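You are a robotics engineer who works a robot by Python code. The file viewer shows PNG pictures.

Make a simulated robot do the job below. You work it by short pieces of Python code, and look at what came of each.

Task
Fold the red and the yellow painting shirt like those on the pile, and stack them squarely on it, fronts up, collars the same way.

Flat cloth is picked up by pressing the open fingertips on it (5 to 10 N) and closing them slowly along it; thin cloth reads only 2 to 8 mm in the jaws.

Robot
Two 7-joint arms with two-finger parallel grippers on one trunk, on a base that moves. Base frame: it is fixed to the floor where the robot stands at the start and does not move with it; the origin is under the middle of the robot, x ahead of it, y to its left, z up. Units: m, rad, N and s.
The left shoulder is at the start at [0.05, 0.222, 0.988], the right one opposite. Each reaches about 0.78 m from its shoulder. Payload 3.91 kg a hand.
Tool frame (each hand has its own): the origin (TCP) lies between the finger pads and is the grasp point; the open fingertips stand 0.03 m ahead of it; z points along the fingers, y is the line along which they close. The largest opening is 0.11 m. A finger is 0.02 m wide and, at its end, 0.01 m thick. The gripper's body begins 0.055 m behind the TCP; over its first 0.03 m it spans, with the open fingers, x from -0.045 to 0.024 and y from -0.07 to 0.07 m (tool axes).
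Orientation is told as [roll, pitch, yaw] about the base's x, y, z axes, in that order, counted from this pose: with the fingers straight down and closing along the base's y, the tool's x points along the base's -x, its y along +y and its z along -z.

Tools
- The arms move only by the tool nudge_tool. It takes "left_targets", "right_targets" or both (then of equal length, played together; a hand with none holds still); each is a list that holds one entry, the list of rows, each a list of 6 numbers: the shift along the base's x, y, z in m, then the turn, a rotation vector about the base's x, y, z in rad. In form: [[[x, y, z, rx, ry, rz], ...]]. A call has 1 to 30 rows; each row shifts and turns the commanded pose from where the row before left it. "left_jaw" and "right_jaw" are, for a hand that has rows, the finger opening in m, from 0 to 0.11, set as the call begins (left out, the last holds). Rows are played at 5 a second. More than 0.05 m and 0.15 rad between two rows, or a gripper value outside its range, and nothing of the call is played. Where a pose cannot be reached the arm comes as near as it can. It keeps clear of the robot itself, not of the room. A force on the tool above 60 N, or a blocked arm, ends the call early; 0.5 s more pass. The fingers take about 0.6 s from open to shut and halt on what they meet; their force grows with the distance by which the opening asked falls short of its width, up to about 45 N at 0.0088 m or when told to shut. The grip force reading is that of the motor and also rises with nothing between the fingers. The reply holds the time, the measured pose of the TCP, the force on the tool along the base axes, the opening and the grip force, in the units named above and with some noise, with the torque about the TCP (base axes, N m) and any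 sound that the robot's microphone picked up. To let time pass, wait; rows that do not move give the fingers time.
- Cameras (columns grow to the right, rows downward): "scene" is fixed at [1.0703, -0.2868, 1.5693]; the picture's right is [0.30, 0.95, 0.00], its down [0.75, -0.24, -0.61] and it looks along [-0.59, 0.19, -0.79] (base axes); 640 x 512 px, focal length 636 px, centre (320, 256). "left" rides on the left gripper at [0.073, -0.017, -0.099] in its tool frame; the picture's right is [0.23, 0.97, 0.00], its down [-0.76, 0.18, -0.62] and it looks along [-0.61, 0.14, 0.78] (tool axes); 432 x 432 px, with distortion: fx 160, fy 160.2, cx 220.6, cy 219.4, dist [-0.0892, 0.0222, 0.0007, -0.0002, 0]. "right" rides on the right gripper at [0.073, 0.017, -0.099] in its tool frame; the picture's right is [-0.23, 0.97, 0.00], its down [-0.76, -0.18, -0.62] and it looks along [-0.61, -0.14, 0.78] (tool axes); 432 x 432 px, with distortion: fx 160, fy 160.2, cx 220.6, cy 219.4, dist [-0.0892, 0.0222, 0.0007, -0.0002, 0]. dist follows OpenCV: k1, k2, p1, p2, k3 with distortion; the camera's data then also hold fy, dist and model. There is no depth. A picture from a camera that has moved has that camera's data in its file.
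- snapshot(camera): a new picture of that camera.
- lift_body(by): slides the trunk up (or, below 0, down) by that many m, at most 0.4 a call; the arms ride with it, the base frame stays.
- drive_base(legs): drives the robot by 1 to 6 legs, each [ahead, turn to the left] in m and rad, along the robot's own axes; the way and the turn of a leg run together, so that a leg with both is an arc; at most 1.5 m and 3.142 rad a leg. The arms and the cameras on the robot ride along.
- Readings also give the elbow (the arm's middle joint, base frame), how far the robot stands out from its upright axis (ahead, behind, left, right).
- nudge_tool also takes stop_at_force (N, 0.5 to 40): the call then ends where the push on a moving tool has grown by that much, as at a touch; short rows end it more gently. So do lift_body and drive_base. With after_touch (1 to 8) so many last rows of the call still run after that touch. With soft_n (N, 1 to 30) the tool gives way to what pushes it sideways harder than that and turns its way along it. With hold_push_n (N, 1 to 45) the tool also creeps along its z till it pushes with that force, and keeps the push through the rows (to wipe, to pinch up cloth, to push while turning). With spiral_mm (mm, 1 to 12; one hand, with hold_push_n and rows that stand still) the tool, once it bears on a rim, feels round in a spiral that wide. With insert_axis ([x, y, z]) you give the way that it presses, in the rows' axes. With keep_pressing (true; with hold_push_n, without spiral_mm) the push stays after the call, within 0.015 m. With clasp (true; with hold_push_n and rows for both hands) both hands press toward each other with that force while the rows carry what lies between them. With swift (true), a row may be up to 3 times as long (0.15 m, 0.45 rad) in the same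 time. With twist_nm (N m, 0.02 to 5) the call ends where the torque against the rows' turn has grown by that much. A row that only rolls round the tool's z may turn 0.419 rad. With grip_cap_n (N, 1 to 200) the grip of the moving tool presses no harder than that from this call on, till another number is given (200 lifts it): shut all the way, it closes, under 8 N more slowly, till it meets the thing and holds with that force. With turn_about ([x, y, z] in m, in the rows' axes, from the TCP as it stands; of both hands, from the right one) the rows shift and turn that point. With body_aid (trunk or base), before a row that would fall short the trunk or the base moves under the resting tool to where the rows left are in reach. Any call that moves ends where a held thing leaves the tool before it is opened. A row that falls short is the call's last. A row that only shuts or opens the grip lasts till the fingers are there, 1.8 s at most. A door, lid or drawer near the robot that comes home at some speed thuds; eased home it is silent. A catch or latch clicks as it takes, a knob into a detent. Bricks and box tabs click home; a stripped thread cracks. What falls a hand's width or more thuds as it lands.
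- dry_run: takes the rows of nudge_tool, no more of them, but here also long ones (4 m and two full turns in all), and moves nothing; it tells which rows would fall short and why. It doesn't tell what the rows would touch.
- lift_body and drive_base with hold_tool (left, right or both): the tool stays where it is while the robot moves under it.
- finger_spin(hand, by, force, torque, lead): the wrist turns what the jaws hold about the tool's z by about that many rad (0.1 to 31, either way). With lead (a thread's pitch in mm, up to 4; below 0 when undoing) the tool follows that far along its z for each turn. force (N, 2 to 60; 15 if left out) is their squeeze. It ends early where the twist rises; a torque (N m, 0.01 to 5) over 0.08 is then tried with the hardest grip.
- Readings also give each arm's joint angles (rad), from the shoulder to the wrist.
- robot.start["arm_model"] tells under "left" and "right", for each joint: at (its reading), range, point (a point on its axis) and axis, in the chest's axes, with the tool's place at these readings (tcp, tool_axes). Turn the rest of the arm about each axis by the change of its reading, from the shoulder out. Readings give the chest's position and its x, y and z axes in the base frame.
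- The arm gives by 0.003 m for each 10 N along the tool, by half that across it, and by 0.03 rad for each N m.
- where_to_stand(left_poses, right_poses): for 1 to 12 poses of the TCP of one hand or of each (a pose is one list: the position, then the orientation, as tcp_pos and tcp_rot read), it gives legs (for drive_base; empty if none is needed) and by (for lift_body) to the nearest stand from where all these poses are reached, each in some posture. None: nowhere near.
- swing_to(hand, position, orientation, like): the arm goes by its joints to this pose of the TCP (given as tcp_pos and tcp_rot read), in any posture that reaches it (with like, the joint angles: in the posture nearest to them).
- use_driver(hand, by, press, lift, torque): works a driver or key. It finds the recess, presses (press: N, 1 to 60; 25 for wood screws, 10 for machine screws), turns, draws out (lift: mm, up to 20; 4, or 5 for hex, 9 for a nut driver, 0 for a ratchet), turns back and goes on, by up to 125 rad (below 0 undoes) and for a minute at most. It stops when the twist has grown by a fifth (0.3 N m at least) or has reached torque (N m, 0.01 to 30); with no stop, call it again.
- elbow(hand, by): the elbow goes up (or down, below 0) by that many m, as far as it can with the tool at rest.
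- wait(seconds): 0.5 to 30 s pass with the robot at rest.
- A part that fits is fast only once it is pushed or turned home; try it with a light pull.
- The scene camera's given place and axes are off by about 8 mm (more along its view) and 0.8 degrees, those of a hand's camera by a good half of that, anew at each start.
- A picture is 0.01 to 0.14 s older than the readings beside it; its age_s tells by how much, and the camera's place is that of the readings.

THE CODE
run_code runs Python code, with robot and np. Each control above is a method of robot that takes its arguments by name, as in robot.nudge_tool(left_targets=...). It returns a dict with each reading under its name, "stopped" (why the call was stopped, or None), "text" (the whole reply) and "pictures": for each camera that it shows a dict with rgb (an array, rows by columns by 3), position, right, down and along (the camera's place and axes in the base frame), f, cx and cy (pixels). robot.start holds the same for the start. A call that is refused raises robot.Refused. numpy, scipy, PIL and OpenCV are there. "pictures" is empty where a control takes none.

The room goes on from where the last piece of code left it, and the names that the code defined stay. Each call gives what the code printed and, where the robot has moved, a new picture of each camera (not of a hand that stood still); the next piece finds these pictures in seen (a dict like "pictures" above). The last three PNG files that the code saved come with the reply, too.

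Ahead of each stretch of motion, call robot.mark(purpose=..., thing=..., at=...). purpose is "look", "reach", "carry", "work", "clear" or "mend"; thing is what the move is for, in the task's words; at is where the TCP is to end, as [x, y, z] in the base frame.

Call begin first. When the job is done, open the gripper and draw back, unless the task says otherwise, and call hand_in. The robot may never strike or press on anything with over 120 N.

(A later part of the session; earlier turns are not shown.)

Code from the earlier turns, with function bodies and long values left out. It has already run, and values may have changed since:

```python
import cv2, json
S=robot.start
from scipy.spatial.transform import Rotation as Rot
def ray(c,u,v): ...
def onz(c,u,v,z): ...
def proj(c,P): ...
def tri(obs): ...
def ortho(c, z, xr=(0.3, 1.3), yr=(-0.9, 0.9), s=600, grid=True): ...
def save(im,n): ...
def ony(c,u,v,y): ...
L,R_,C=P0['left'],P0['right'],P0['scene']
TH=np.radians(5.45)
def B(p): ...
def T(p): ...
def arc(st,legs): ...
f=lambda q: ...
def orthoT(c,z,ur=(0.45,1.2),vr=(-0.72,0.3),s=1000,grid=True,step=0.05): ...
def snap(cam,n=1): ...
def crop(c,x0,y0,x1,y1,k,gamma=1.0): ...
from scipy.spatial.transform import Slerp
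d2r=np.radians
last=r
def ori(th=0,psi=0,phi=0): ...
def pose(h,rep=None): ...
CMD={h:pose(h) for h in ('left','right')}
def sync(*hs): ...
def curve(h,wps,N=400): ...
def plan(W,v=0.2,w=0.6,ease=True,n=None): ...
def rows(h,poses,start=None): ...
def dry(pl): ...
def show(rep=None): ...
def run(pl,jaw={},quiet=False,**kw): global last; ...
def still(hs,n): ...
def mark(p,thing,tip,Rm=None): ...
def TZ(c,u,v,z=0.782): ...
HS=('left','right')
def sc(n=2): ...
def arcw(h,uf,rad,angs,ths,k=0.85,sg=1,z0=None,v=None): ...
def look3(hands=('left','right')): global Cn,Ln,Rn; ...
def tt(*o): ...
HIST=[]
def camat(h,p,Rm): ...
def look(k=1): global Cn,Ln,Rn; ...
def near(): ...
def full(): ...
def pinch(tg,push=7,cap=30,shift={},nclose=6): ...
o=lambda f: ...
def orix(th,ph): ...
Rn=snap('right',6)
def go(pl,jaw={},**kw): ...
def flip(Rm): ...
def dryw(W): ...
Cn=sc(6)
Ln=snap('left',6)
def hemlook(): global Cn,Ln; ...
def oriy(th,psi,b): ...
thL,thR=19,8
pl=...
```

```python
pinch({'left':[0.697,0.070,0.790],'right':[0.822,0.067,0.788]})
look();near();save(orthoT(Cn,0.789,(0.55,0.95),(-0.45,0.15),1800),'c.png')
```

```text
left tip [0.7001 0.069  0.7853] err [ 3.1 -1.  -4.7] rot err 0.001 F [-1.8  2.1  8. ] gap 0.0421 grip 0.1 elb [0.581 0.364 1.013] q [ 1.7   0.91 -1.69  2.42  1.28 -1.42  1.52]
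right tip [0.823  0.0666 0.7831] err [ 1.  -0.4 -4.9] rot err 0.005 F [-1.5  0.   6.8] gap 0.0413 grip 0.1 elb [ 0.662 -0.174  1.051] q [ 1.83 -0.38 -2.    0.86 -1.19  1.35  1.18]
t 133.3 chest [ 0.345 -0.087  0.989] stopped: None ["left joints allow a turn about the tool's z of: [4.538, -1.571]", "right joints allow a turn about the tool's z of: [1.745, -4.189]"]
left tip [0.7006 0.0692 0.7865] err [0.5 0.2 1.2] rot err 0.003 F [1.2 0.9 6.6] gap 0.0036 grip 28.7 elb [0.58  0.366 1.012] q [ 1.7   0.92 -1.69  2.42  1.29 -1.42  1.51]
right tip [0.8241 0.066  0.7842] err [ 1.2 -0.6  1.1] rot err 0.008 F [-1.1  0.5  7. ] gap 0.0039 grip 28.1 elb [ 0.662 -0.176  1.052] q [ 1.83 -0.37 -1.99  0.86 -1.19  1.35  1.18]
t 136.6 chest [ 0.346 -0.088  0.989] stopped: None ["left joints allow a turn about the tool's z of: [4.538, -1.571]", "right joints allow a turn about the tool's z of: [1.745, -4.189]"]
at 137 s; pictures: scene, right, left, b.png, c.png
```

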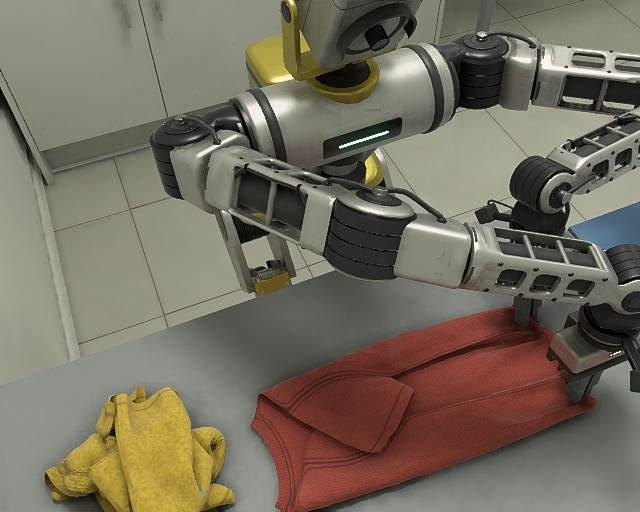

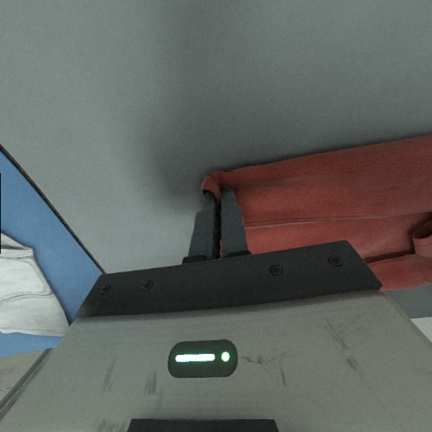

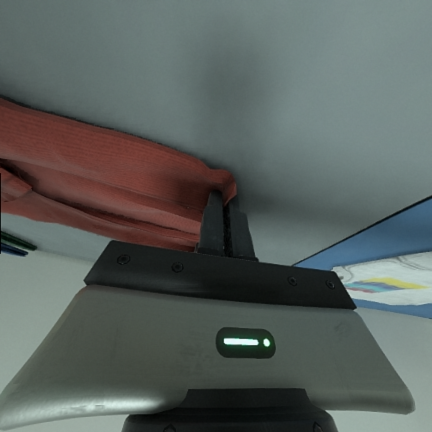

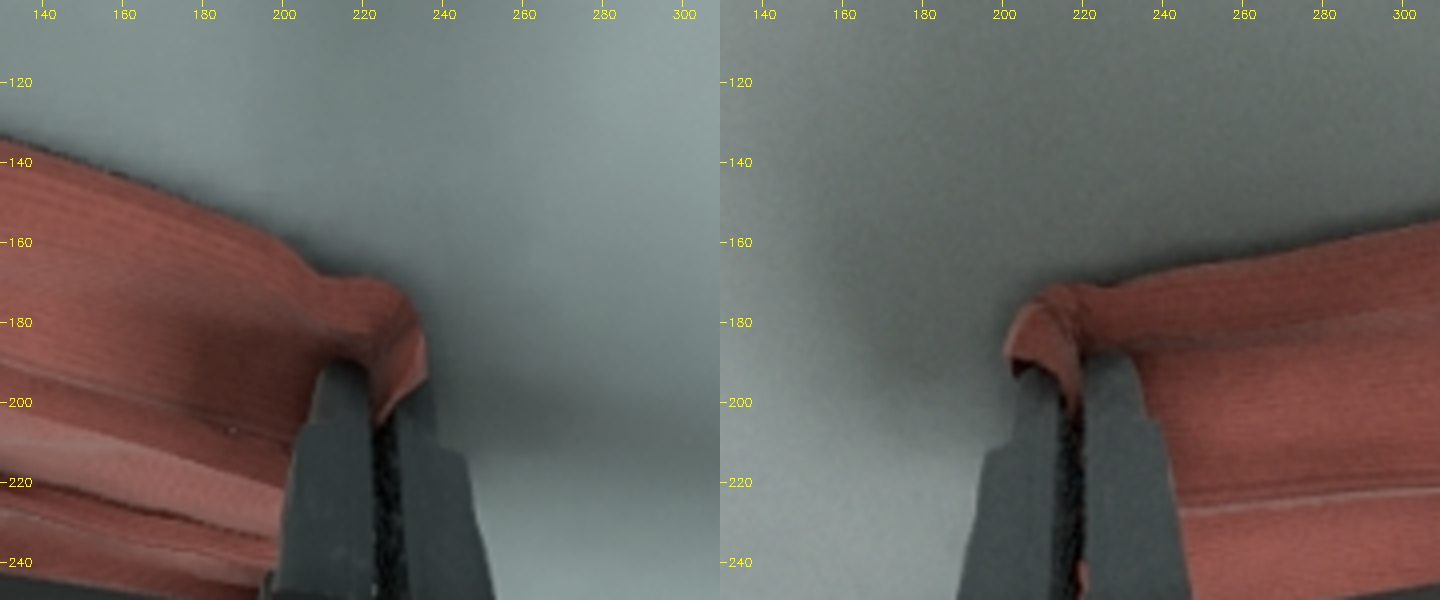

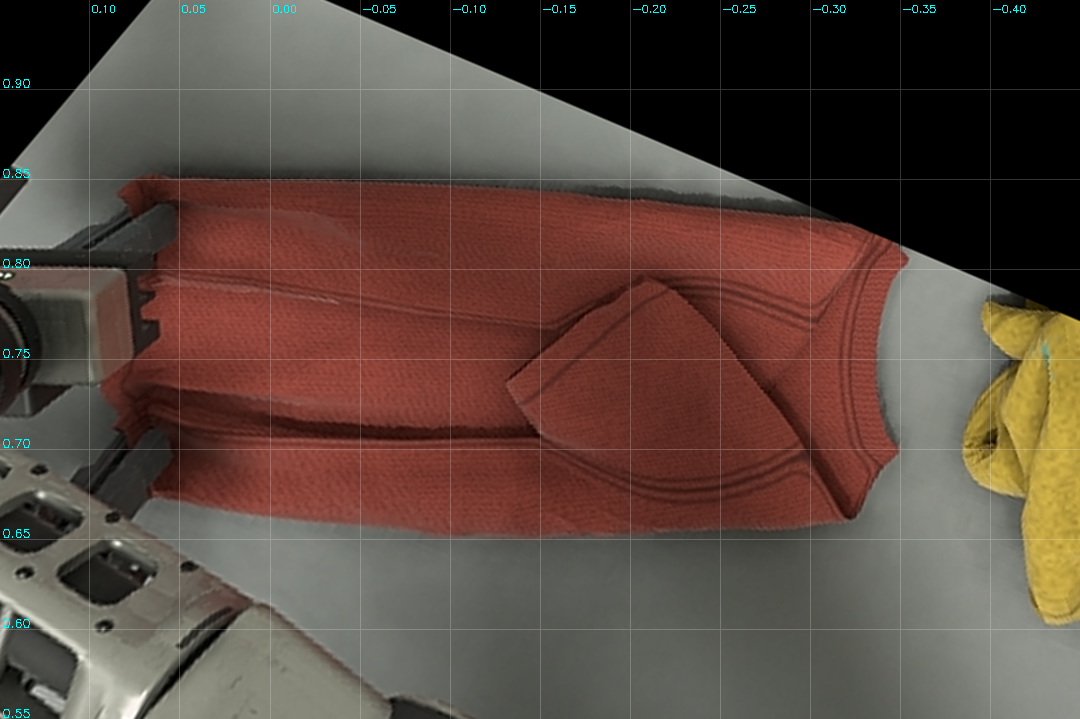

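```python
mark('work','red painting shirt',[0.805,-0.293,0.808],flip(orix(thR,25)))
A=[20,45,70,95,120,145,162]
def hw(u0,v0,z0,Rs): return [([u0-0.019*(1-np.cos(d2r(a)))/2,v0-0.18+0.18*np.cos(d2r(a)),z0+0.004+0.15*np.sin(d2r(a))],Rm) for a,Rm in zip(A,Rs)]
pl=plan({'left':hw(0.7006,0.069,0.7865,[orix(thL,f) for f in (0,4,8,10,7,2,-2)]),
         'right':hw(0.8241,0.066,0.7865,[flip(orix(thR,f)) for f in (-1,4,11,18,23,26,27)])},v=0.16,w=0.5)
go(pl); sync()
look();save(np.hstack([crop(Ln,110,60,400,280,3,0.75),crop(Rn,40,60,330,280,3,0.75)]),'b.png');save(orthoT(Cn,0.795,(0.55,0.95),(-0.45,0.0),2000),'c.png')
```

```text
left tip [ 0.6814 -0.2814  0.8333] err [-0.7  0.8 -3.6] rot err 0.006 F [0.4 1.3 0.7] gap 0.0036 grip 27.5 elb [0.644 0.009 1.082] q [ 1.93 -0.4  -1.66  1.43  1.6  -1.44  1.81]
right tip [ 0.8045 -0.2849  0.8316] err [-1.1  0.3 -5.2] rot err 0.012 F [ 0.1  0.8 -0.4] gap 0.0036 grip 27.8 elb [ 0.55  -0.564  1.032] q [ 1.9   1.12 -1.85  1.86 -1.18  1.13  0.71]
t 140.3 chest [ 0.346 -0.087  0.991] stopped: None ["left joints allow a turn about the tool's z of: [4.712, -1.047]", "right joints allow a turn about the tool's z of: [2.443, -3.665]"]
at 140 s; pictures: scene, right, left, b.png, c.png
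```

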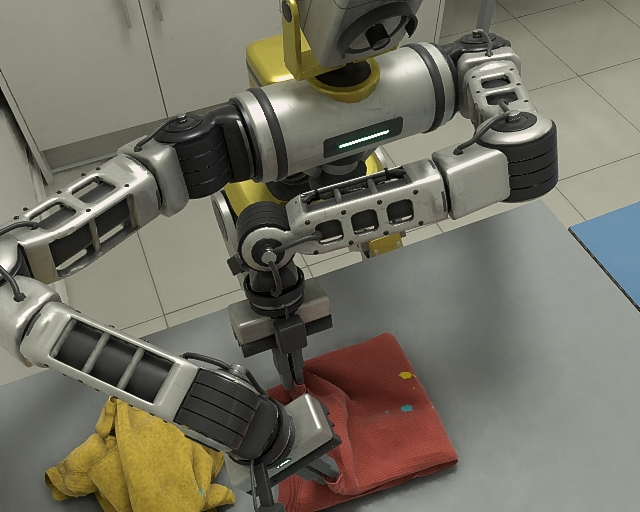

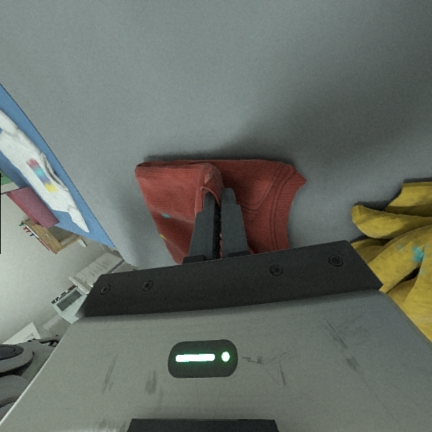

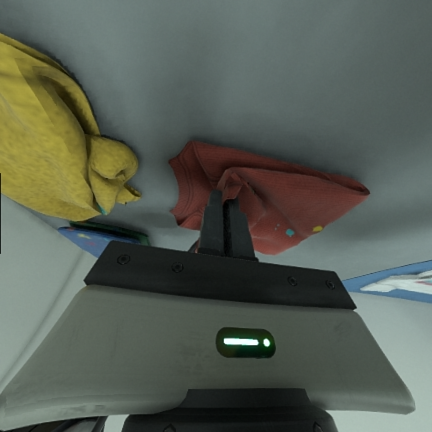

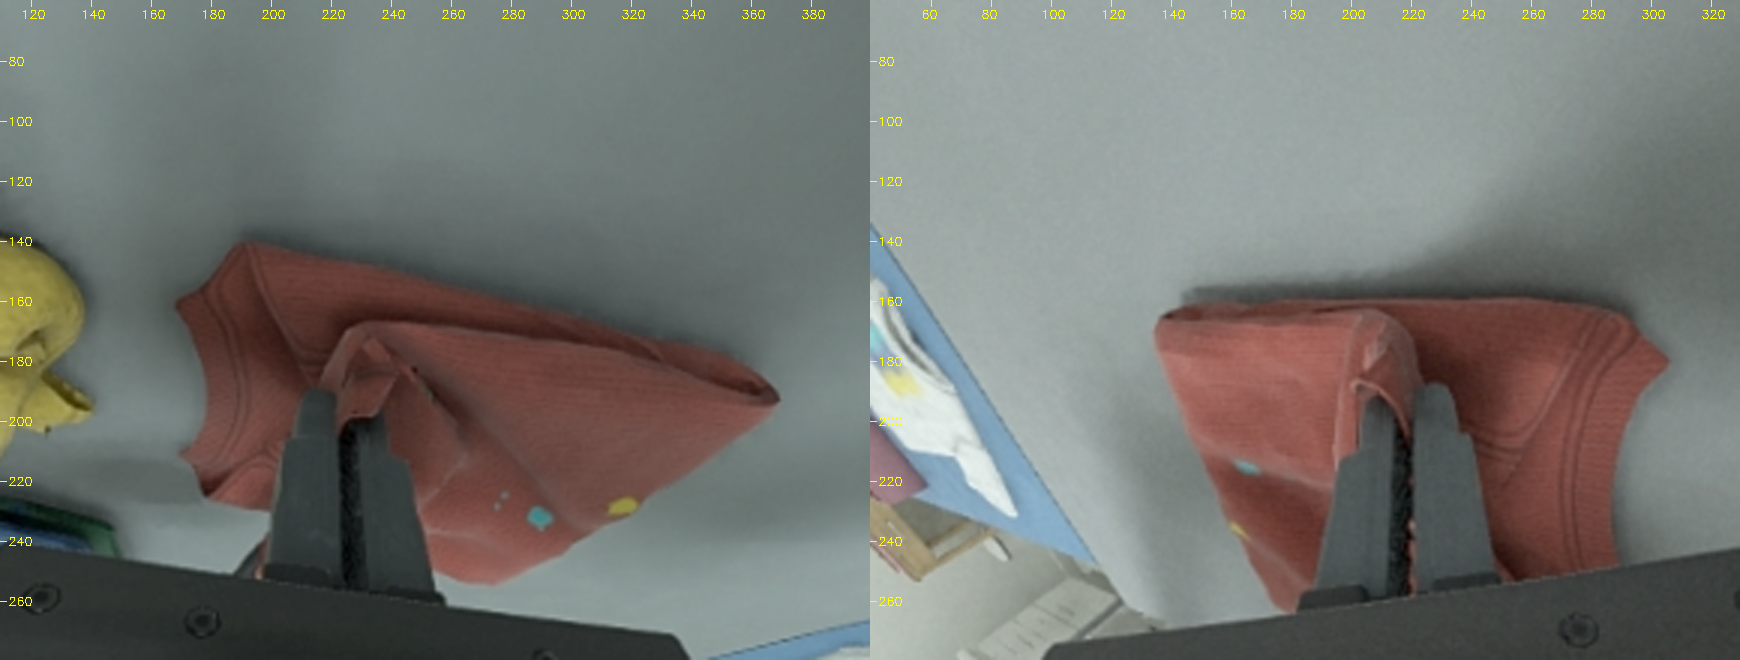

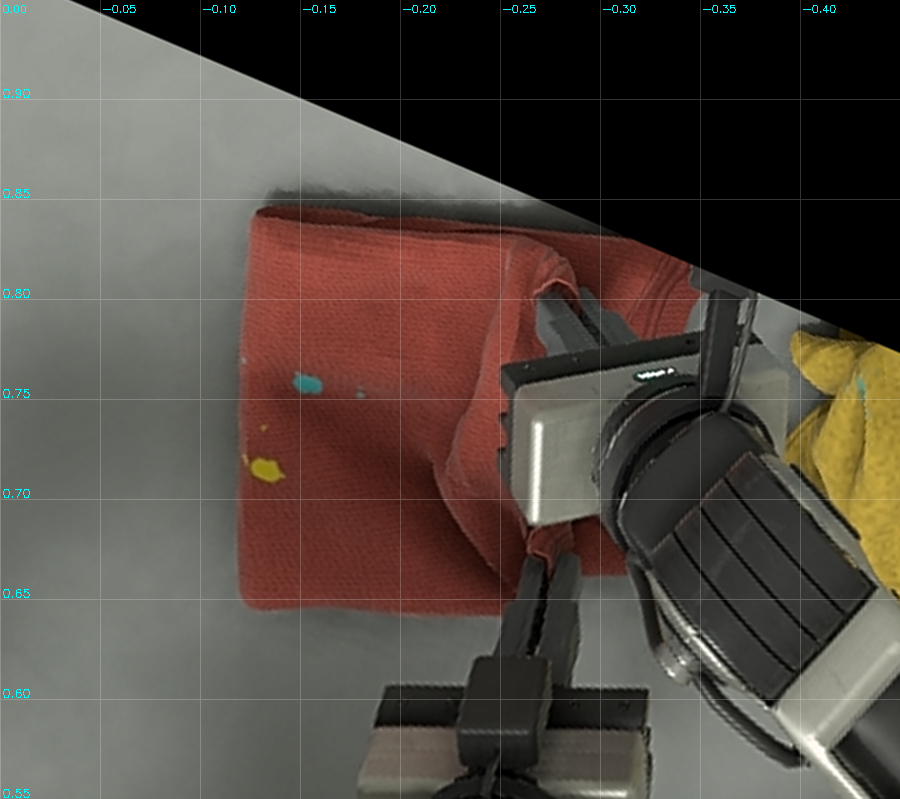

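```python
go(plan({'left':[([0.683,-0.292,0.809],orix(thL,-6))],'right':[([0.806,-0.295,0.809],flip(orix(thR,25)))]},v=0.06,w=0.4),quiet=True)
mark('clear','red painting shirt',[0.806,-0.345,0.83],flip(orix(thR,0)))
pl=plan({'left':[([0.683,-0.315,0.806],orix(thL,-13)),([0.683,-0.345,0.803],orix(thL,-22)),([0.675,-0.335,0.86],orix(thL,-22))],
         'right':[([0.806,-0.318,0.807],flip(orix(thR,13))),([0.806,-0.348,0.803],flip(orix(thR,0))),([0.80,-0.335,0.86],flip(orix(thR,0)))]},v=0.07,w=0.5); pl={h:[CMD[h]]+pl[h] for h in pl}
go(pl,jaw={'left':0.016,'right':0.016})
look();save(np.hstack([crop(Ln,130,40,420,260,3,0.75),crop(Rn,0,40,290,260,3,0.75)]),'b.png');save(orthoT(Cn,0.795,(0.55,0.95),(-0.45,0.0),2000),'c.png')
```

```text
left tip [ 0.6748 -0.335   0.8603] err [-0.2  0.   0.3] rot err 0.004 F [1.4 1.2 0.2] gap 0.0156 grip 0.1 elb [0.655 0.027 1.074] q [ 1.89 -0.33 -1.58  1.52  1.44 -1.21  1.98]
right tip [ 0.8007 -0.3343  0.8611] err [0.7 0.7 1.1] rot err 0.005 F [-0.8 -0.5 -2.7] gap 0.0156 grip 0.1 elb [ 0.568 -0.541  1.072] q [ 2.09  0.99 -1.92  1.87 -1.38  1.48  0.87]
t 144.6 chest [ 0.346 -0.087  0.989] stopped: None ["left joints allow a turn about the tool's z of: [4.887, -1.047]", "right joints allow a turn about the tool's z of: [2.094, -3.84]"]
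at 145 s; pictures: scene, right, left, b.png, c.png
```

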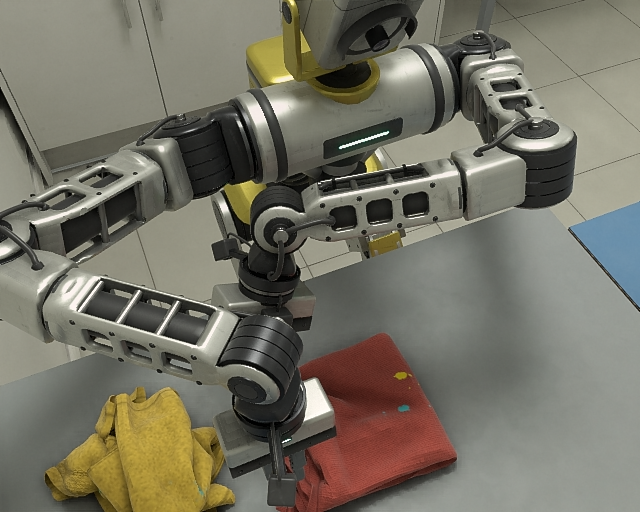

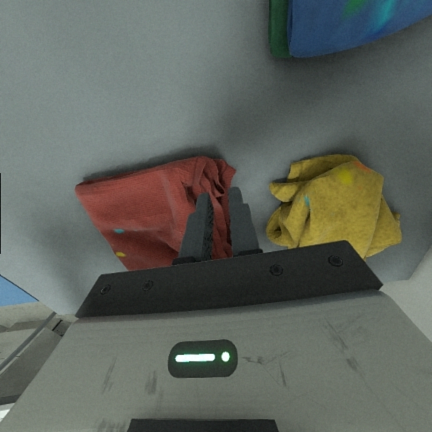

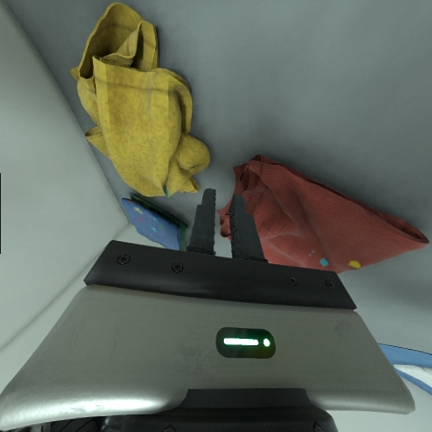

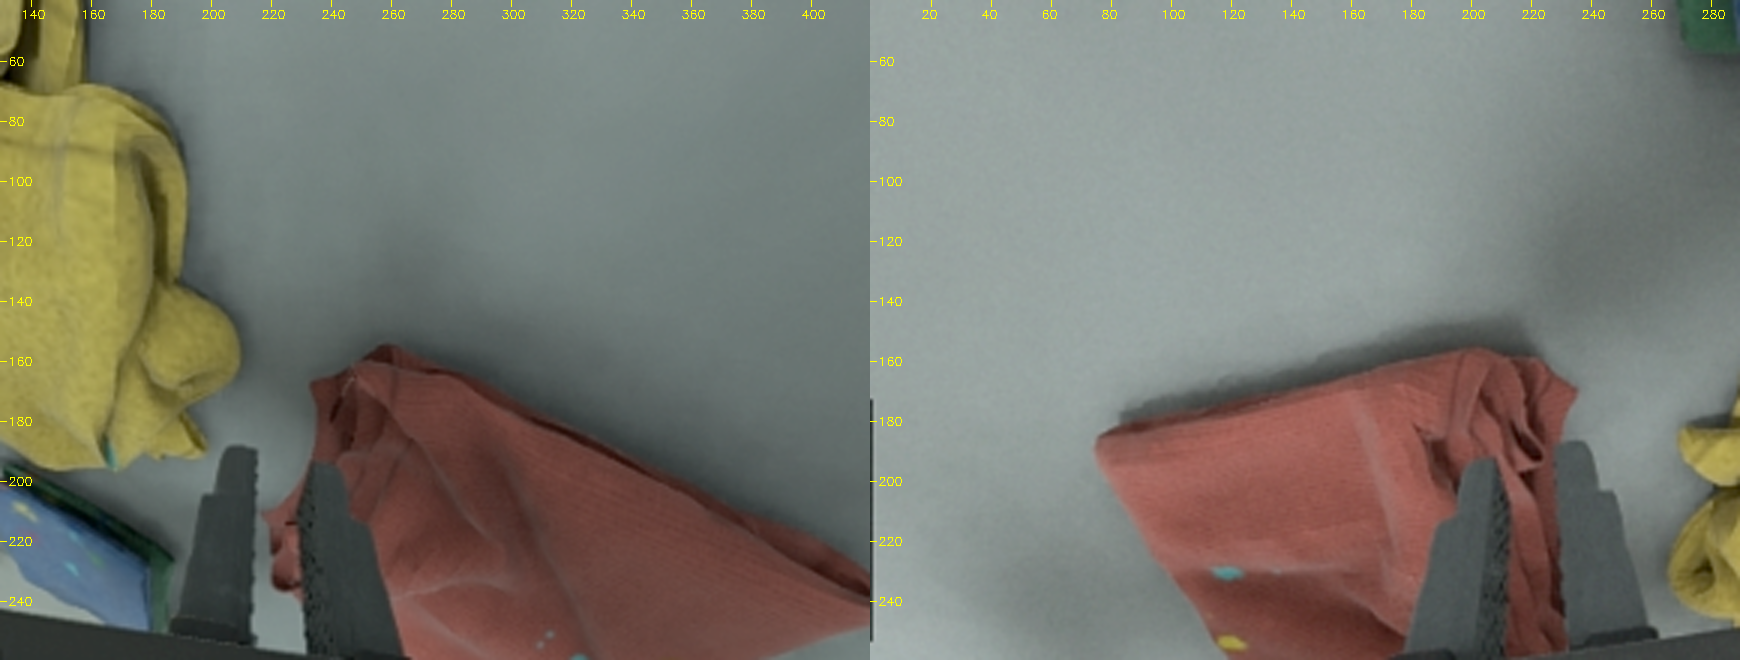

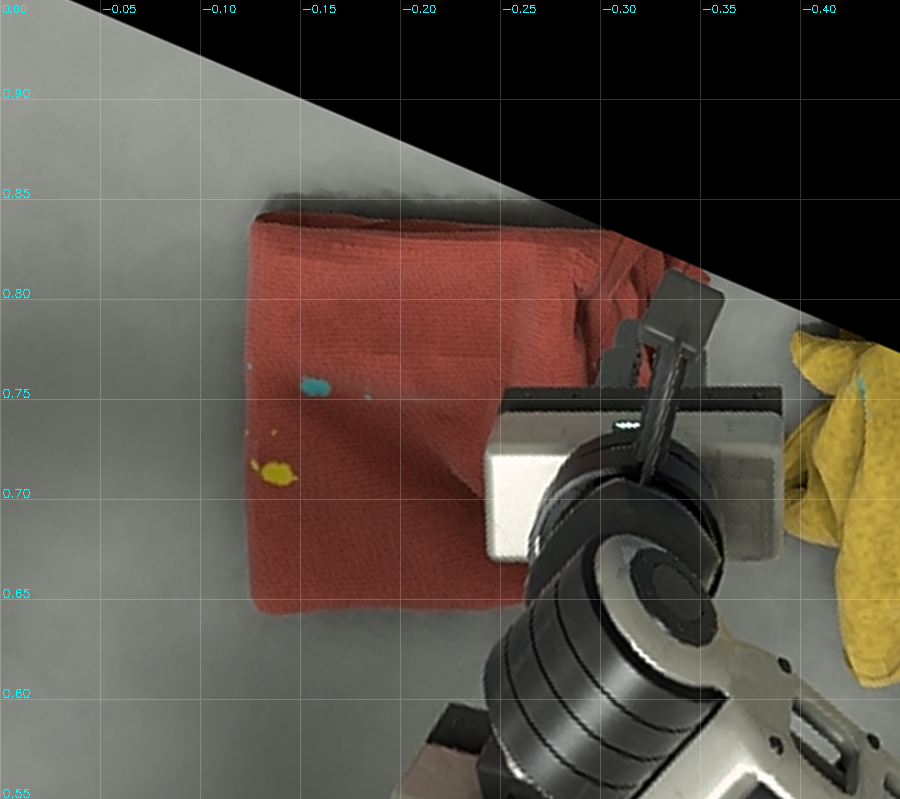

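```python
AM=S['arm_model']
def fk(h,q):
    m=AM[h]; Rm=np.eye(3); t=np.zeros(3); ax=[];pt=[]
    for i in range(7):
        a=np.array(m['axis'][i]);a=a/np.linalg.norm(a);p=np.array(m['point'][i])
        ax.append(Rm@a);pt.append(Rm@p+t)
        Ri=Rot.from_rotvec(a*(q[i]-m['at'][i])).as_matrix()
        t=Rm@(p-Ri@p)+t; Rm=Rm@Ri
    Rt=Rm@np.array(m['tool_axes']).T; p=Rm@np.array(m['tcp'])+t
    return p,Rt,np.array(ax),np.array(pt)
def stand(rep=None):
    rep=rep or last; ax=np.array(rep['chest axes'])[0]
    return T(rep['chest position']),np.degrees(np.arctan2(ax[1],ax[0])-TH)
def ik_path(h,q,poses,st,sub=4):
    "least-motion following; table-frame tip poses -> q, elbow, error"
    c,hd=st; Rc=Rot.from_euler('z',d2r(hd)).as_matrix(); lo,hi=np.array(AM[h]['range']).T
    q=np.array(q,float);out=[]
    for tip,Rm in poses:
        pg=Rc.T@(np.array(tip)-0.03*Rm[:,2]-c);Rg=Rc.T@Rm
        for it in range(80):
            p,Rt,ax,pt=fk(h,q); e=np.r_[pg-p,0.3*Rot.from_matrix(Rg@Rt.T).as_rotvec()]
            if np.linalg.norm(e)<3e-4: break
            J=np.vstack([np.cross(ax,p-pt).T,0.3*ax.T]); n=np.linalg.norm(e); ee=e*min(1,0.02/n)
            fr=np.ones(7,bool)
            for _ in range(3):
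                Jf=J*fr; dq=Jf.T@np.linalg.solve(Jf@Jf.T+1e-4*np.eye(6),ee)
                bad=((q+dq<lo)|(q+dq>hi))&fr
                if not bad.any(): break
                fr&=~bad
            q=np.clip(q+dq,lo,hi)
        out.append((q.copy(),Rc@pt[3]+c,np.linalg.norm(e)))
    return out
print(stand())
for h in HS:
    q=last[h+'_joint angles']; p,Rt,ax,pt=fk(h,q); c,hd=stand(); Rc=Rot.from_euler('z',d2r(hd)).as_matrix()
    print((Rc@p+c).round(3),T(last[h+'_tcp_pos']).round(3),(Rc@pt[3]+c).round(3),T(last[h+'_elbow']).round(3))
# test the least-motion guess on the half fold just done
ps=[([0.8241-0.019*(1-np.cos(d2r(a)))/2,0.066-0.18+0.18*np.cos(d2r(a)),0.7905+0.15*np.sin(d2r(a))],flip(orix(8,f))) for a,f in zip(A,(-1,4,11,18,23,26,27))]
o=ik_path('right',[1.83,-0.37,-1.99,0.86,-1.19,1.35,1.18],ps,stand()); print(o[-1][0].round(2),o[-1][1].round(3),'real [1.9 1.12 -1.85 1.86 -1.18 1.13 0.71] [0.55 -0.564 1.032]')
ps=[([0.905,-0.33,0.93],ori(15,-50)),([0.92,-0.51,0.97],ori(35,-10))]
o=ik_path('right',[2.02,0.2,-2.16,1.12,-0.95,1.36,-0.83],ps,stand()); print(o[-1][0].round(2),o[-1][1].round(3),'real [2.35 1.09 -2.13 1.46 -1.55 1.23 -2.61] [0.524 -0.561 1.089]')
ps=[([0.715,-0.142,0.82],ori(6,-15)),([0.63,-0.158,0.83],ori(2,-65,2)),([0.586,-0.161,0.80],ori(0,-90,3))]
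o=ik_path('right',[2.11,0.38,-2.08,2.02,-1.4,1.11,-1.6],ps,stand()); print(o[-1][0].round(2),o[-1][1].round(3),'real [2.46 0.31 -2.15 2.48 -1.16 0.85 0.22] [0.594 -0.379 1.206]')
```

```text
(array([ 0.34628499, -0.08718325,  0.9886    ]), np.float64(1.499489679258395))
[ 0.665 -0.324  0.887] [ 0.665 -0.324  0.887] [0.654 0.027 1.074] [0.655 0.027 1.074]
[ 0.797 -0.335  0.89 ] [ 0.797 -0.334  0.891] [ 0.568 -0.542  1.072] [ 0.568 -0.541  1.072]
[ 1.93  1.12 -1.87  1.86 -1.15  1.13  0.71] [ 0.549 -0.564  1.034] real [1.9 1.12 -1.85 1.86 -1.18 1.13 0.71] [0.55 -0.564 1.032]
[ 2.43  1.07 -2.23  1.47 -1.51  1.19 -2.62] [ 0.521 -0.559  1.099] real [2.35 1.09 -2.13 1.46 -1.55 1.23 -2.61] [0.524 -0.561 1.089]
[ 2.46  0.32 -2.15  2.48 -1.16  0.85  0.21] [ 0.594 -0.382  1.205] real [2.46 0.31 -2.15 2.48 -1.16 0.85 0.22] [0.594 -0.379 1.206]
at 145 s; pictures: none, as the robot has not moved
```

```python
def Rz(a): return Rot.from_euler('z',d2r(a)).as_matrix()
def Ry(a): return Rot.from_euler('y',d2r(a)).as_matrix()
def Rx(a): return Rot.from_euler('x',d2r(a)).as_matrix()
def dens(seq,k=3):
    out=[]
    for (p0,A0),(p1,A1) in zip(seq[:-1],seq[1:]):
        sl=Slerp([0,1],Rot.from_matrix(np.array([A0,A1])))
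        for s in np.arange(1,k+1)/k: out.append((np.array(p0)*(1-s)+np.array(p1)*s,sl(s).as_matrix()))
    return [seq[0]]+out
def pair(c,yaw,beta,G,half=0.0625):
    "c: midpoint; yaw 0 = as grasped (left hand nearer), -90 = at the pile"
    Q=Rz(yaw)@Rx(beta)
    return {'left':(np.array(c)+Rz(yaw)@[-half,0,0],Q@G['left']),'right':(np.array(c)+Rz(yaw)@[half,0,0],Q@G['right'])}
def transfer(G,us=1.10,c0=(0.7475,-0.143)):
    K=[([c0[0],c0[1],0.86],0,-5),([c0[0],c0[1],0.787],0,-5),([0.75,-0.17,0.92],0,0),([0.77,-0.21,1.04],-5,5),([0.86,-0.33,1.08],-45,35),([0.98,-0.46,1.07],-80,62),([us,-0.50,1.02],-90,76),([us-0.01,-0.50,0.97],-90,74),([1.03,-0.50,0.90],-90,64),([0.945,-0.50,0.827],-90,53),([0.89,-0.50,0.85],-90,50)]
    ps=[pair(*k,G) for k in K]
    return {h:[p[h] for p in ps] for h in HS}
def evalstand(st,G,qs,us=1.10,v=False):
    tr=transfer(G,us);res={}
    for h in HS:
        o=ik_path(h,qs[h],dens(tr[h]),st); res[h]=o
    eL=max(x[2] for x in res['left']);eR=max(x[2] for x in res['right'])
    return round(eL,4),round(eR,4),'R elbow v',round(min(x[1][1] for x in res['right']),3),'elb z',[round(min(x[1][2] for x in res[h]),3) for h in HS],res
qs={h:last[h+'_joint angles'] for h in HS}
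G={'left':ori(28),'right':flip(ori(8))}
for u0,v0,hd,z in [(0.36,-0.24,-12,0.989),(0.37,-0.21,-14,0.989),(0.375,-0.19,-16,1.03),(0.38,-0.24,-8,1.03),(0.385,-0.27,0,1.03),(0.37,-0.17,-20,1.03)]:
    st=(np.array([u0,v0,z]),hd)
    print(u0,v0,hd,z,evalstand(st,G,qs)[:-1])
```

```text
0.36 -0.24 -12 0.989 (np.float64(0.0573), np.float64(0.0315), 'R elbow v', np.float64(-0.712), 'elb z', [np.float64(1.014), np.float64(0.894)])
0.37 -0.21 -14 0.989 (np.float64(0.0531), np.float64(0.0003), 'R elbow v', np.float64(-0.701), 'elb z', [np.float64(1.021), np.float64(1.027)])
0.375 -0.19 -16 1.03 (np.float64(0.0452), np.float64(0.0003), 'R elbow v', np.float64(-0.687), 'elb z', [np.float64(1.043), np.float64(1.034)])
0.38 -0.24 -8 1.03 (np.float64(0.0574), np.float64(0.0003), 'R elbow v', np.float64(-0.735), 'elb z', [np.float64(1.038), np.float64(1.04)])
0.385 -0.27 0 1.03 (np.float64(0.0481), np.float64(0.0003), 'R elbow v', np.float64(-0.763), 'elb z', [np.float64(1.031), np.float64(1.034)])
0.37 -0.17 -20 1.03 (np.float64(0.0468), np.float64(0.0003), 'R elbow v', np.float64(-0.662), 'elb z', [np.float64(1.045), np.float64(1.034)])
at 145 s; pictures: none, as the robot has not moved
```

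```python
def swivels(h,q,pose_,st):
    "postures along the self-motion for one pose, both ways"
    lo,hi=np.array(AM[h]['range']).T; out=[]
    q0,e0,err=ik_path(h,q,[pose_],st)[0]
    for sg in (-1,1):
        qq=q0.copy();nprev=None;L=[]
        for k in range(30):
            p,Rt,ax,pt=fk(h,qq);J=np.vstack([np.cross(ax,p-pt).T,0.3*ax.T]);n=np.linalg.svd(J)[2][-1]
            if nprev is None: n=n*sg*np.sign(n[2])
            elif n@nprev<0: n=-n
            nprev=n;qn=qq+0.12*n
            if (qn<lo+0.01).any() or (qn>hi-0.01).any(): break
            qq,e,er=ik_path(h,qn,[pose_],st)[0]; L.append((qq,e))
        out=L[::-1]+[(q0,e0)] if sg<0 else out+L
    return out
np.set_printoptions(suppress=True,linewidth=200)
st=(np.array([0.37,-0.21,1.0]),-14)
tr=transfer(G)
r_=evalstand(st,G,qs)[-1]
for h in HS:
    print(h)
    for i,(q,e,er) in enumerate(r_[h][::3]): print(i,q.round(2),e.round(3),round(er,3))
for q,e in swivels('right',r_['right'][-4][0],tr['right'][-2],st)[::2]: print(q.round(2),e.round(3))
```

```text
left
0 [ 2.11  0.65 -1.72  2.5   1.58 -1.53  2.11] [0.721 0.101 1.126] 0.043
1 [ 1.92  0.54 -1.96  2.5   1.22 -1.46  2.27] [0.75  0.066 1.082] 0.051
2 [ 2.28  0.59 -1.62  2.48  1.79 -1.58  2.09] [0.699 0.089 1.168] 0.0
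3 [ 2.41  0.48 -1.49  2.05  1.98 -1.79  1.7 ] [0.677 0.065 1.205] 0.0
4 [ 2.33  0.25 -1.58  1.69  1.57 -1.75  0.67] [ 0.691 -0.007  1.203] 0.0
5 [ 2.13  0.15 -1.78  1.4   1.04 -1.11  0.03] [ 0.725 -0.044  1.154] 0.0
6 [ 1.84 -0.01 -1.91  0.83  0.76 -0.54 -0.14] [ 0.747 -0.097  1.074] 0.0
7 [ 1.78  0.02 -1.91  0.92  0.62 -0.58  0.  ] [ 0.753 -0.09   1.055] 0.0
8 [ 1.74  0.1  -1.9   1.21  0.62 -0.74  0.13] [ 0.761 -0.068  1.045] 0.0
9 [ 1.68  0.13 -1.89  1.48  0.62 -0.91  0.29] [ 0.765 -0.058  1.025] 0.0
10 [ 1.74  0.14 -1.84  1.66  0.71 -1.05  0.34] [ 0.763 -0.055  1.046] 0.0
right
0 [ 1.95 -0.37 -1.76  1.06 -1.26  1.49  1.14] [ 0.64  -0.376  1.097] 0.0
1 [ 1.83 -0.39 -1.87  1.1  -1.34  1.37  1.19] [ 0.65  -0.375  1.062] 0.0
2 [ 2.03 -0.22 -1.67  1.14 -1.21  1.52  1.1 ] [ 0.635 -0.418  1.125] 0.0
3 [ 2.17 -0.16 -1.56  0.89 -1.11  1.71  0.96] [ 0.614 -0.432  1.164] 0.0
4 [ 2.13  0.4  -1.58  1.23 -1.21  1.31  1.49] [ 0.573 -0.591  1.149] 0.0
5 [ 2.08  0.64 -1.78  1.41 -1.81  0.81  2.21] [ 0.54  -0.648  1.118] 0.0
6 [ 1.82  0.4  -1.81  0.97 -2.33  0.51  2.62] [ 0.608 -0.598  1.064] 0.0
7 [ 1.75  0.45 -1.81  1.06 -2.47  0.53  2.74] [ 0.603 -0.611  1.044] 0.0
8 [ 1.74  0.6  -1.86  1.37 -2.44  0.67  2.75] [ 0.573 -0.648  1.038] 0.0
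9 [ 1.73  0.78 -1.93  1.69 -2.41  0.81  2.77] [ 0.535 -0.681  1.03 ] 0.0
10 [ 1.84  0.91 -1.94  1.91 -2.32  0.93  2.72] [ 0.496 -0.702  1.045] 0.0
[ 1.96  0.68 -2.26  1.69 -2.4   0.68  2.98] [ 0.544 -0.663  1.079]
[ 1.85  0.74 -2.1   1.69 -2.4   0.75  2.87] [ 0.539 -0.674  1.054]
[ 1.73  0.78 -1.93  1.69 -2.41  0.81  2.77] [ 0.535 -0.681  1.03 ]
[ 1.61  0.8  -1.76  1.69 -2.43  0.87  2.67] [ 0.531 -0.685  1.005]
[ 1.48  0.81 -1.59  1.69 -2.45  0.93  2.59] [ 0.528 -0.686  0.981]
[ 1.36  0.8  -1.42  1.69 -2.48  0.99  2.5 ] [ 0.526 -0.685  0.956]
[ 1.23  0.78 -1.24  1.69 -2.51  1.05  2.41] [ 0.525 -0.68   0.932]
[ 1.11  0.74 -1.07  1.69 -2.55  1.1   2.32] [ 0.524 -0.672  0.907]
[ 1.    0.69 -0.91  1.69 -2.6   1.16  2.22] [ 0.524 -0.66   0.881]
[ 0.9   0.62 -0.75  1.69 -2.66  1.21  2.12] [ 0.525 -0.644  0.856]
[ 0.82  0.53 -0.6   1.69 -2.72  1.26  2.01] [ 0.528 -0.623  0.832]
[ 0.75  0.42 -0.46  1.69 -2.79  1.31  1.89] [ 0.531 -0.597  0.811]
at 145 s; pictures: none, as the robot has not moved
```

```python
def transfer(G,us=1.10,c0=(0.7475,-0.143)):
    K=[([c0[0],c0[1],0.86],0,-5),([c0[0],c0[1],0.787],0,-5),([0.76,-0.17,0.92],0,0),([0.80,-0.21,1.04],-8,3),([0.93,-0.33,1.07],-50,30),([1.04,-0.45,1.06],-82,60),([us,-0.50,1.02],-90,77),([us-0.01,-0.50,0.97],-90,72),([1.02,-0.50,0.895],-90,45),([0.945,-0.50,0.822],-90,20),([0.885,-0.50,0.825],-90,3)]
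    ps=[pair(*k,G) for k in K]
    return {h:[p[h] for p in ps] for h in HS}
out=[]
for thL_,thR_ in [(28,12)]:
  G={'left':ori(thL_),'right':flip(ori(thR_))}
  for u0,v0,hd,z in [(0.375,-0.19,-15,1.07),(0.385,-0.19,-15,1.07),(0.385,-0.16,-18,1.07),(0.385,-0.17,-14,1.07),(0.385,-0.21,-15,1.07),(0.385,-0.14,-20,1.07),(0.385,-0.18,-20,1.07)]:
    st=(np.array([u0,v0,z]),hd); tr=transfer(G)
    sw=swivels('right',qs['right'],tr['right'][0],st); qup=max(sw,key=lambda x:x[1][2])[0]
    a=evalstand(st,G,qs); b=evalstand(st,G,{'left':qs['left'],'right':qup})
    print(u0,v0,hd,z,[float(x) for x in (a[0],a[1],a[3])],'| raised',[float(x) for x in (b[1],b[3])],'q7max',round(max(x[0][6] for x in b[-1]['right']),2),'Lerr at',int(np.argmax([x[2] for x in a[-1]['left']]))/3)
```

```text
0.375 -0.19 -15 1.07 [0.0423, 0.0003, -0.602] | raised [0.0003, -0.597] q7max 2.99 Lerr at 0.0
0.385 -0.19 -15 1.07 [0.0551, 0.0003, -0.61] | raised [0.0003, -0.61] q7max 2.92 Lerr at 0.0
0.385 -0.16 -18 1.07 [0.0374, 0.0003, -0.578] | raised [0.0003, -0.569] q7max 2.96 Lerr at 0.0
0.385 -0.17 -14 1.07 [0.0307, 0.0003, -0.599] | raised [0.0003, -0.596] q7max 2.93 Lerr at 0.0
0.385 -0.21 -15 1.07 [0.0653, 0.0003, -0.623] | raised [0.0003, -0.622] q7max 2.98 Lerr at 0.0
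0.385 -0.14 -20 1.07 [0.0231, 0.0003, -0.555] | raised [0.0003, -0.536] q7max 3.0 Lerr at 0.0
0.385 -0.18 -20 1.07 [0.0534, 0.0003, -0.586] | raised [0.0003, -0.586] q7max 2.83 Lerr at 0.0
at 145 s; pictures: none, as the robot has not moved
```

```python
G={'left':ori(28),'right':flip(ori(12))}
for u0,v0,hd,z in [(0.365,-0.16,-17,1.07),(0.365,-0.17,-16,1.07),(0.37,-0.165,-17,1.07),(0.375,-0.155,-17,1.07),(0.375,-0.15,-19,1.07),(0.365,-0.14,-17,1.07)]:
    st=(np.array([u0,v0,z]),hd); a=evalstand(st,G,qs)
    far=[round(float(max(x[2] for x in a[-1][h][10:])),4) for h in HS]
    print(u0,v0,hd,z,'far err',far,'elbow',float(a[3]),'min q4',[round(float(min(x[0][3] for x in a[-1][h])),2) for h in HS])
# pictures that show the robot from the side
best=[(i,k) for i,Hh in enumerate(HIST) for k in (1,2) if T(Hh[k]['position'])[0]<0.64 and abs(T(Hh[k]['along'])[0])<0.3]
print(best,[T(HIST[i][k]['position']).round(2) for i,k in best])
i,k=best[0]; cS=HIST[i][k]
def prof(c,sc_=3):
    a=cv2.resize(c['rgb'],None,fx=sc_,fy=sc_,interpolation=cv2.INTER_CUBIC); return a
a=crop(cS,0,0,216,300,4); save(a,'a.png'); save(crop(C,220,0,400,260,4),'b.png')
```

```text
0.365 -0.16 -17 1.07 far err [0.0003, 0.0003] elbow -0.563 min q4 [0.61, 0.77]
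0.365 -0.17 -16 1.07 far err [0.0003, 0.0003] elbow -0.575 min q4 [0.64, 0.84]
0.37 -0.165 -17 1.07 far err [0.0003, 0.0003] elbow -0.572 min q4 [0.7, 0.83]
0.375 -0.155 -17 1.07 far err [0.0003, 0.0003] elbow -0.569 min q4 [0.66, 0.86]
0.375 -0.15 -19 1.07 far err [0.0003, 0.0003] elbow -0.557 min q4 [0.72, 0.76]
0.365 -0.14 -17 1.07 far err [0.0003, 0.0003] elbow -0.547 min q4 [0.33, 0.71]
[(9, 2), (10, 2), (24, 1)] [array([ 0.6 , -0.09,  0.93]), array([ 0.6 , -0.09,  0.91]), array([0.6 , 0.21, 0.85])]
at 145 s; pictures: a.png, b.png
```

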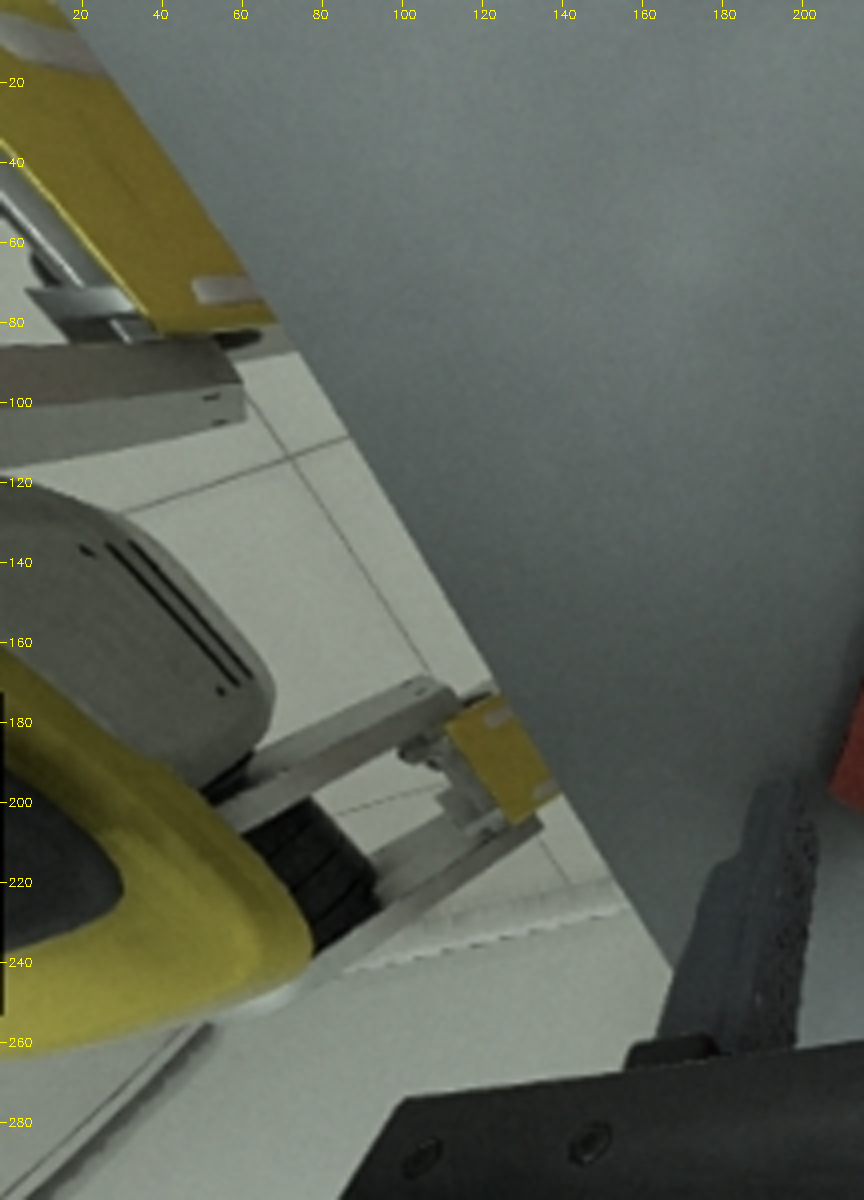

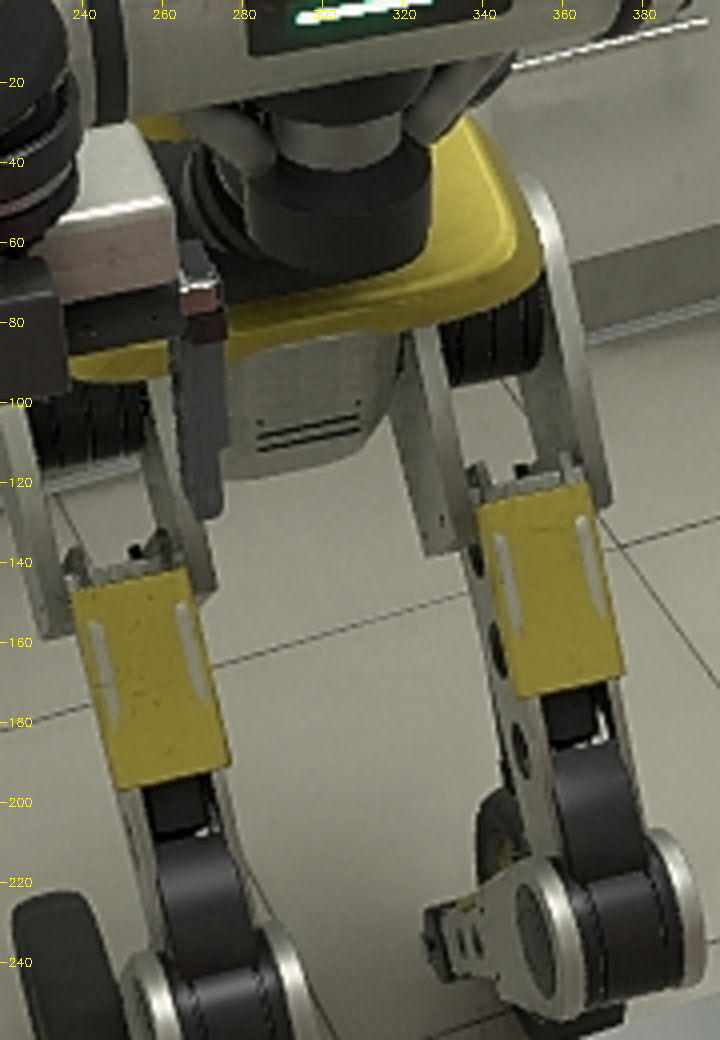

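```python
def tochest(c,cpos,hd_base):
    Rc=Rot.from_euler('z',hd_base).as_matrix(); o=dict(c)
    o['position']=Rc.T@(np.array(c['position'])-[cpos[0],cpos[1],0])
    for k in ('right','down','along'): o[k]=Rc.T@np.array(c[k])
    return o
C0c=dict(C);C0c['position']=np.array(C['position'])+B([0,-0.008,0])
c1=tochest(cS,[0.3526,-0.0538],0.121)
print('R thigh plate top outer',tri([(C0c,237.5,147),(c1,126,205)]))
print('R thigh plate top inner',tri([(C0c,266,142),(c1,111,180)]))
print('L thigh plate top inner',tri([(C0c,339,125),(c1,39,82)]))
print('hip corner R',tri([(C0c,237,92),(c1,77,235)]))
print('box slot',tri([(C0c,284,112),(c1,62,169)]),tri([(C0c,309,107),(c1,32,135)]))
```

```text
R thigh plate top outer (array([-0.0064, -0.1489,  0.5948]), [0.0025, 0.0025])
R thigh plate top inner (array([-0.0032, -0.0831,  0.5927]), [0.001, 0.001])
L thigh plate top inner (array([-0.0017,  0.0915,  0.5975]), [0.0002, 0.0002])
hip corner R (array([-0.0445, -0.1277,  0.7121]), [0.0015, 0.0015])
box slot (array([-0.0534, -0.0257,  0.6263]), [0.0022, 0.0022]) (array([-0.0634,  0.037 ,  0.6165]), [0.0014, 0.0014])
at 145 s; pictures: none, as the robot has not moved
```

```python
Cs=HIST[12][0] if False else None
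for i,Hh in enumerate(HIST[:14]):
    pass
cW=HIST[12][0]
save(np.hstack([crop(C,260,0,380,110,6),crop(cW,290,110,410,220,6)]),'a.png')
```

```text
at 145 s; pictures: a.png
```

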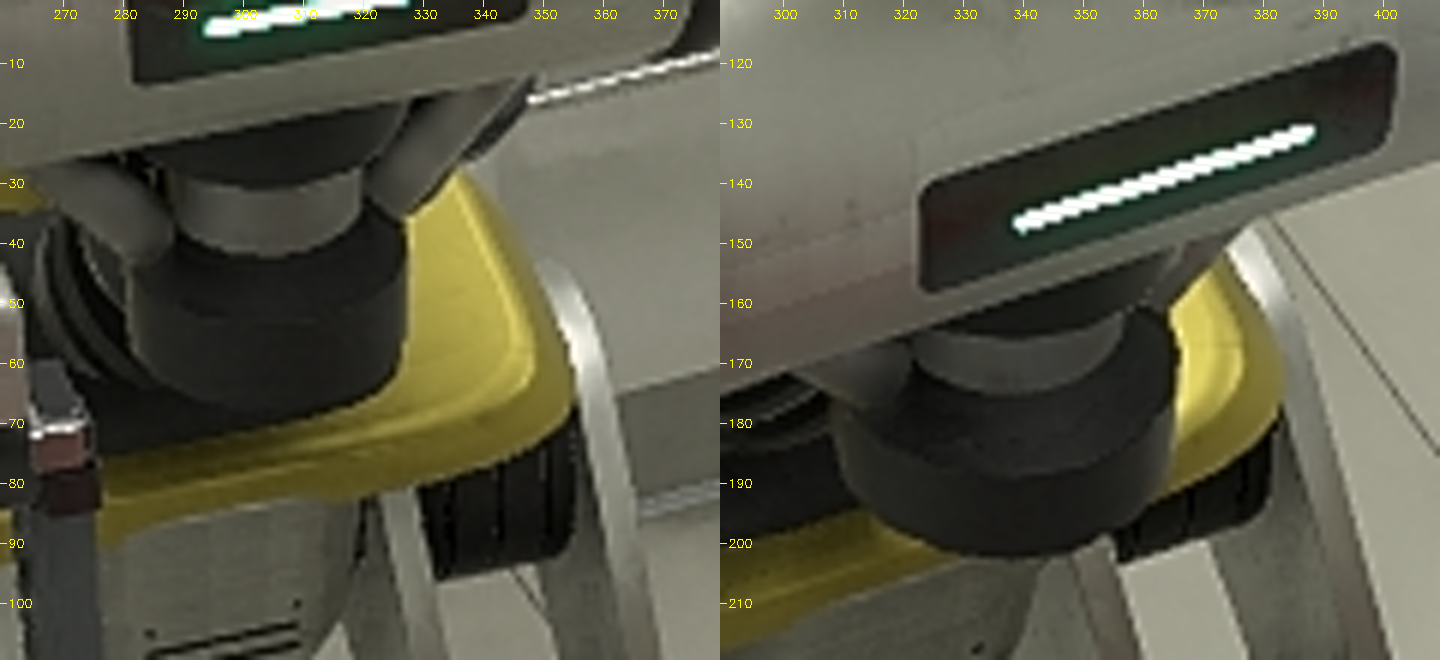

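```python
c2=tochest(cW,[0.3526,-0.0538],0.121)
print('display end',tri([(C0c,293.5,4),(c2,338.5,147)]))
print('drum front top',tri([(C0c,305,53),(c2,340,188)]),'drum front low',tri([(C0c,304,68),(c2,339,202)]))
G={'left':ori(25),'right':flip(ori(10))}
for u0,v0,hd,z in [(0.40,-0.10,-18,1.07),(0.41,-0.105,-18,1.07),(0.41,-0.11,-22,1.07),(0.40,-0.12,-18,1.07),(0.42,-0.11,-20,1.07),(0.40,-0.10,-24,1.07)]:
    st=(np.array([u0,v0,z]),hd); a=evalstand(st,G,qs)
    far=[round(float(max(x[2] for x in a[-1][h][10:])),4) for h in HS]
    print(u0,v0,hd,z,'near err',float(a[0]),'far err',far,'elbow',float(a[3]),'min q4',[round(float(min(x[0][3] for x in a[-1][h])),2) for h in HS])
```

```text
display end (array([ 0.112 , -0.0376,  0.9852]), [0.0001, 0.0001])
drum front top (array([ 0.0668, -0.0081,  0.853 ]), [0.0022, 0.0022]) drum front low (array([ 0.0662, -0.0097,  0.8202]), [0.0011, 0.0011])
0.4 -0.1 -18 1.07 near err 0.0035 far err [0.0035, 0.0003] elbow -0.543 min q4 [0.28, 0.88]
0.41 -0.105 -18 1.07 near err 0.0003 far err [0.0003, 0.0002] elbow -0.555 min q4 [0.49, 0.98]
0.41 -0.11 -22 1.07 near err 0.013 far err [0.0003, 0.0003] elbow -0.545 min q4 [0.76, 0.86]
0.4 -0.12 -18 1.07 near err 0.0066 far err [0.0003, 0.0002] elbow -0.56 min q4 [0.57, 0.94]
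0.42 -0.11 -20 1.07 near err 0.0069 far err [0.0003, 0.0002] elbow -0.56 min q4 [0.75, 1.01]
0.4 -0.1 -24 1.07 near err 0.0055 far err [0.0003, 0.0002] elbow -0.519 min q4 [0.69, 0.62]
at 145 s; pictures: none, as the robot has not moved
```

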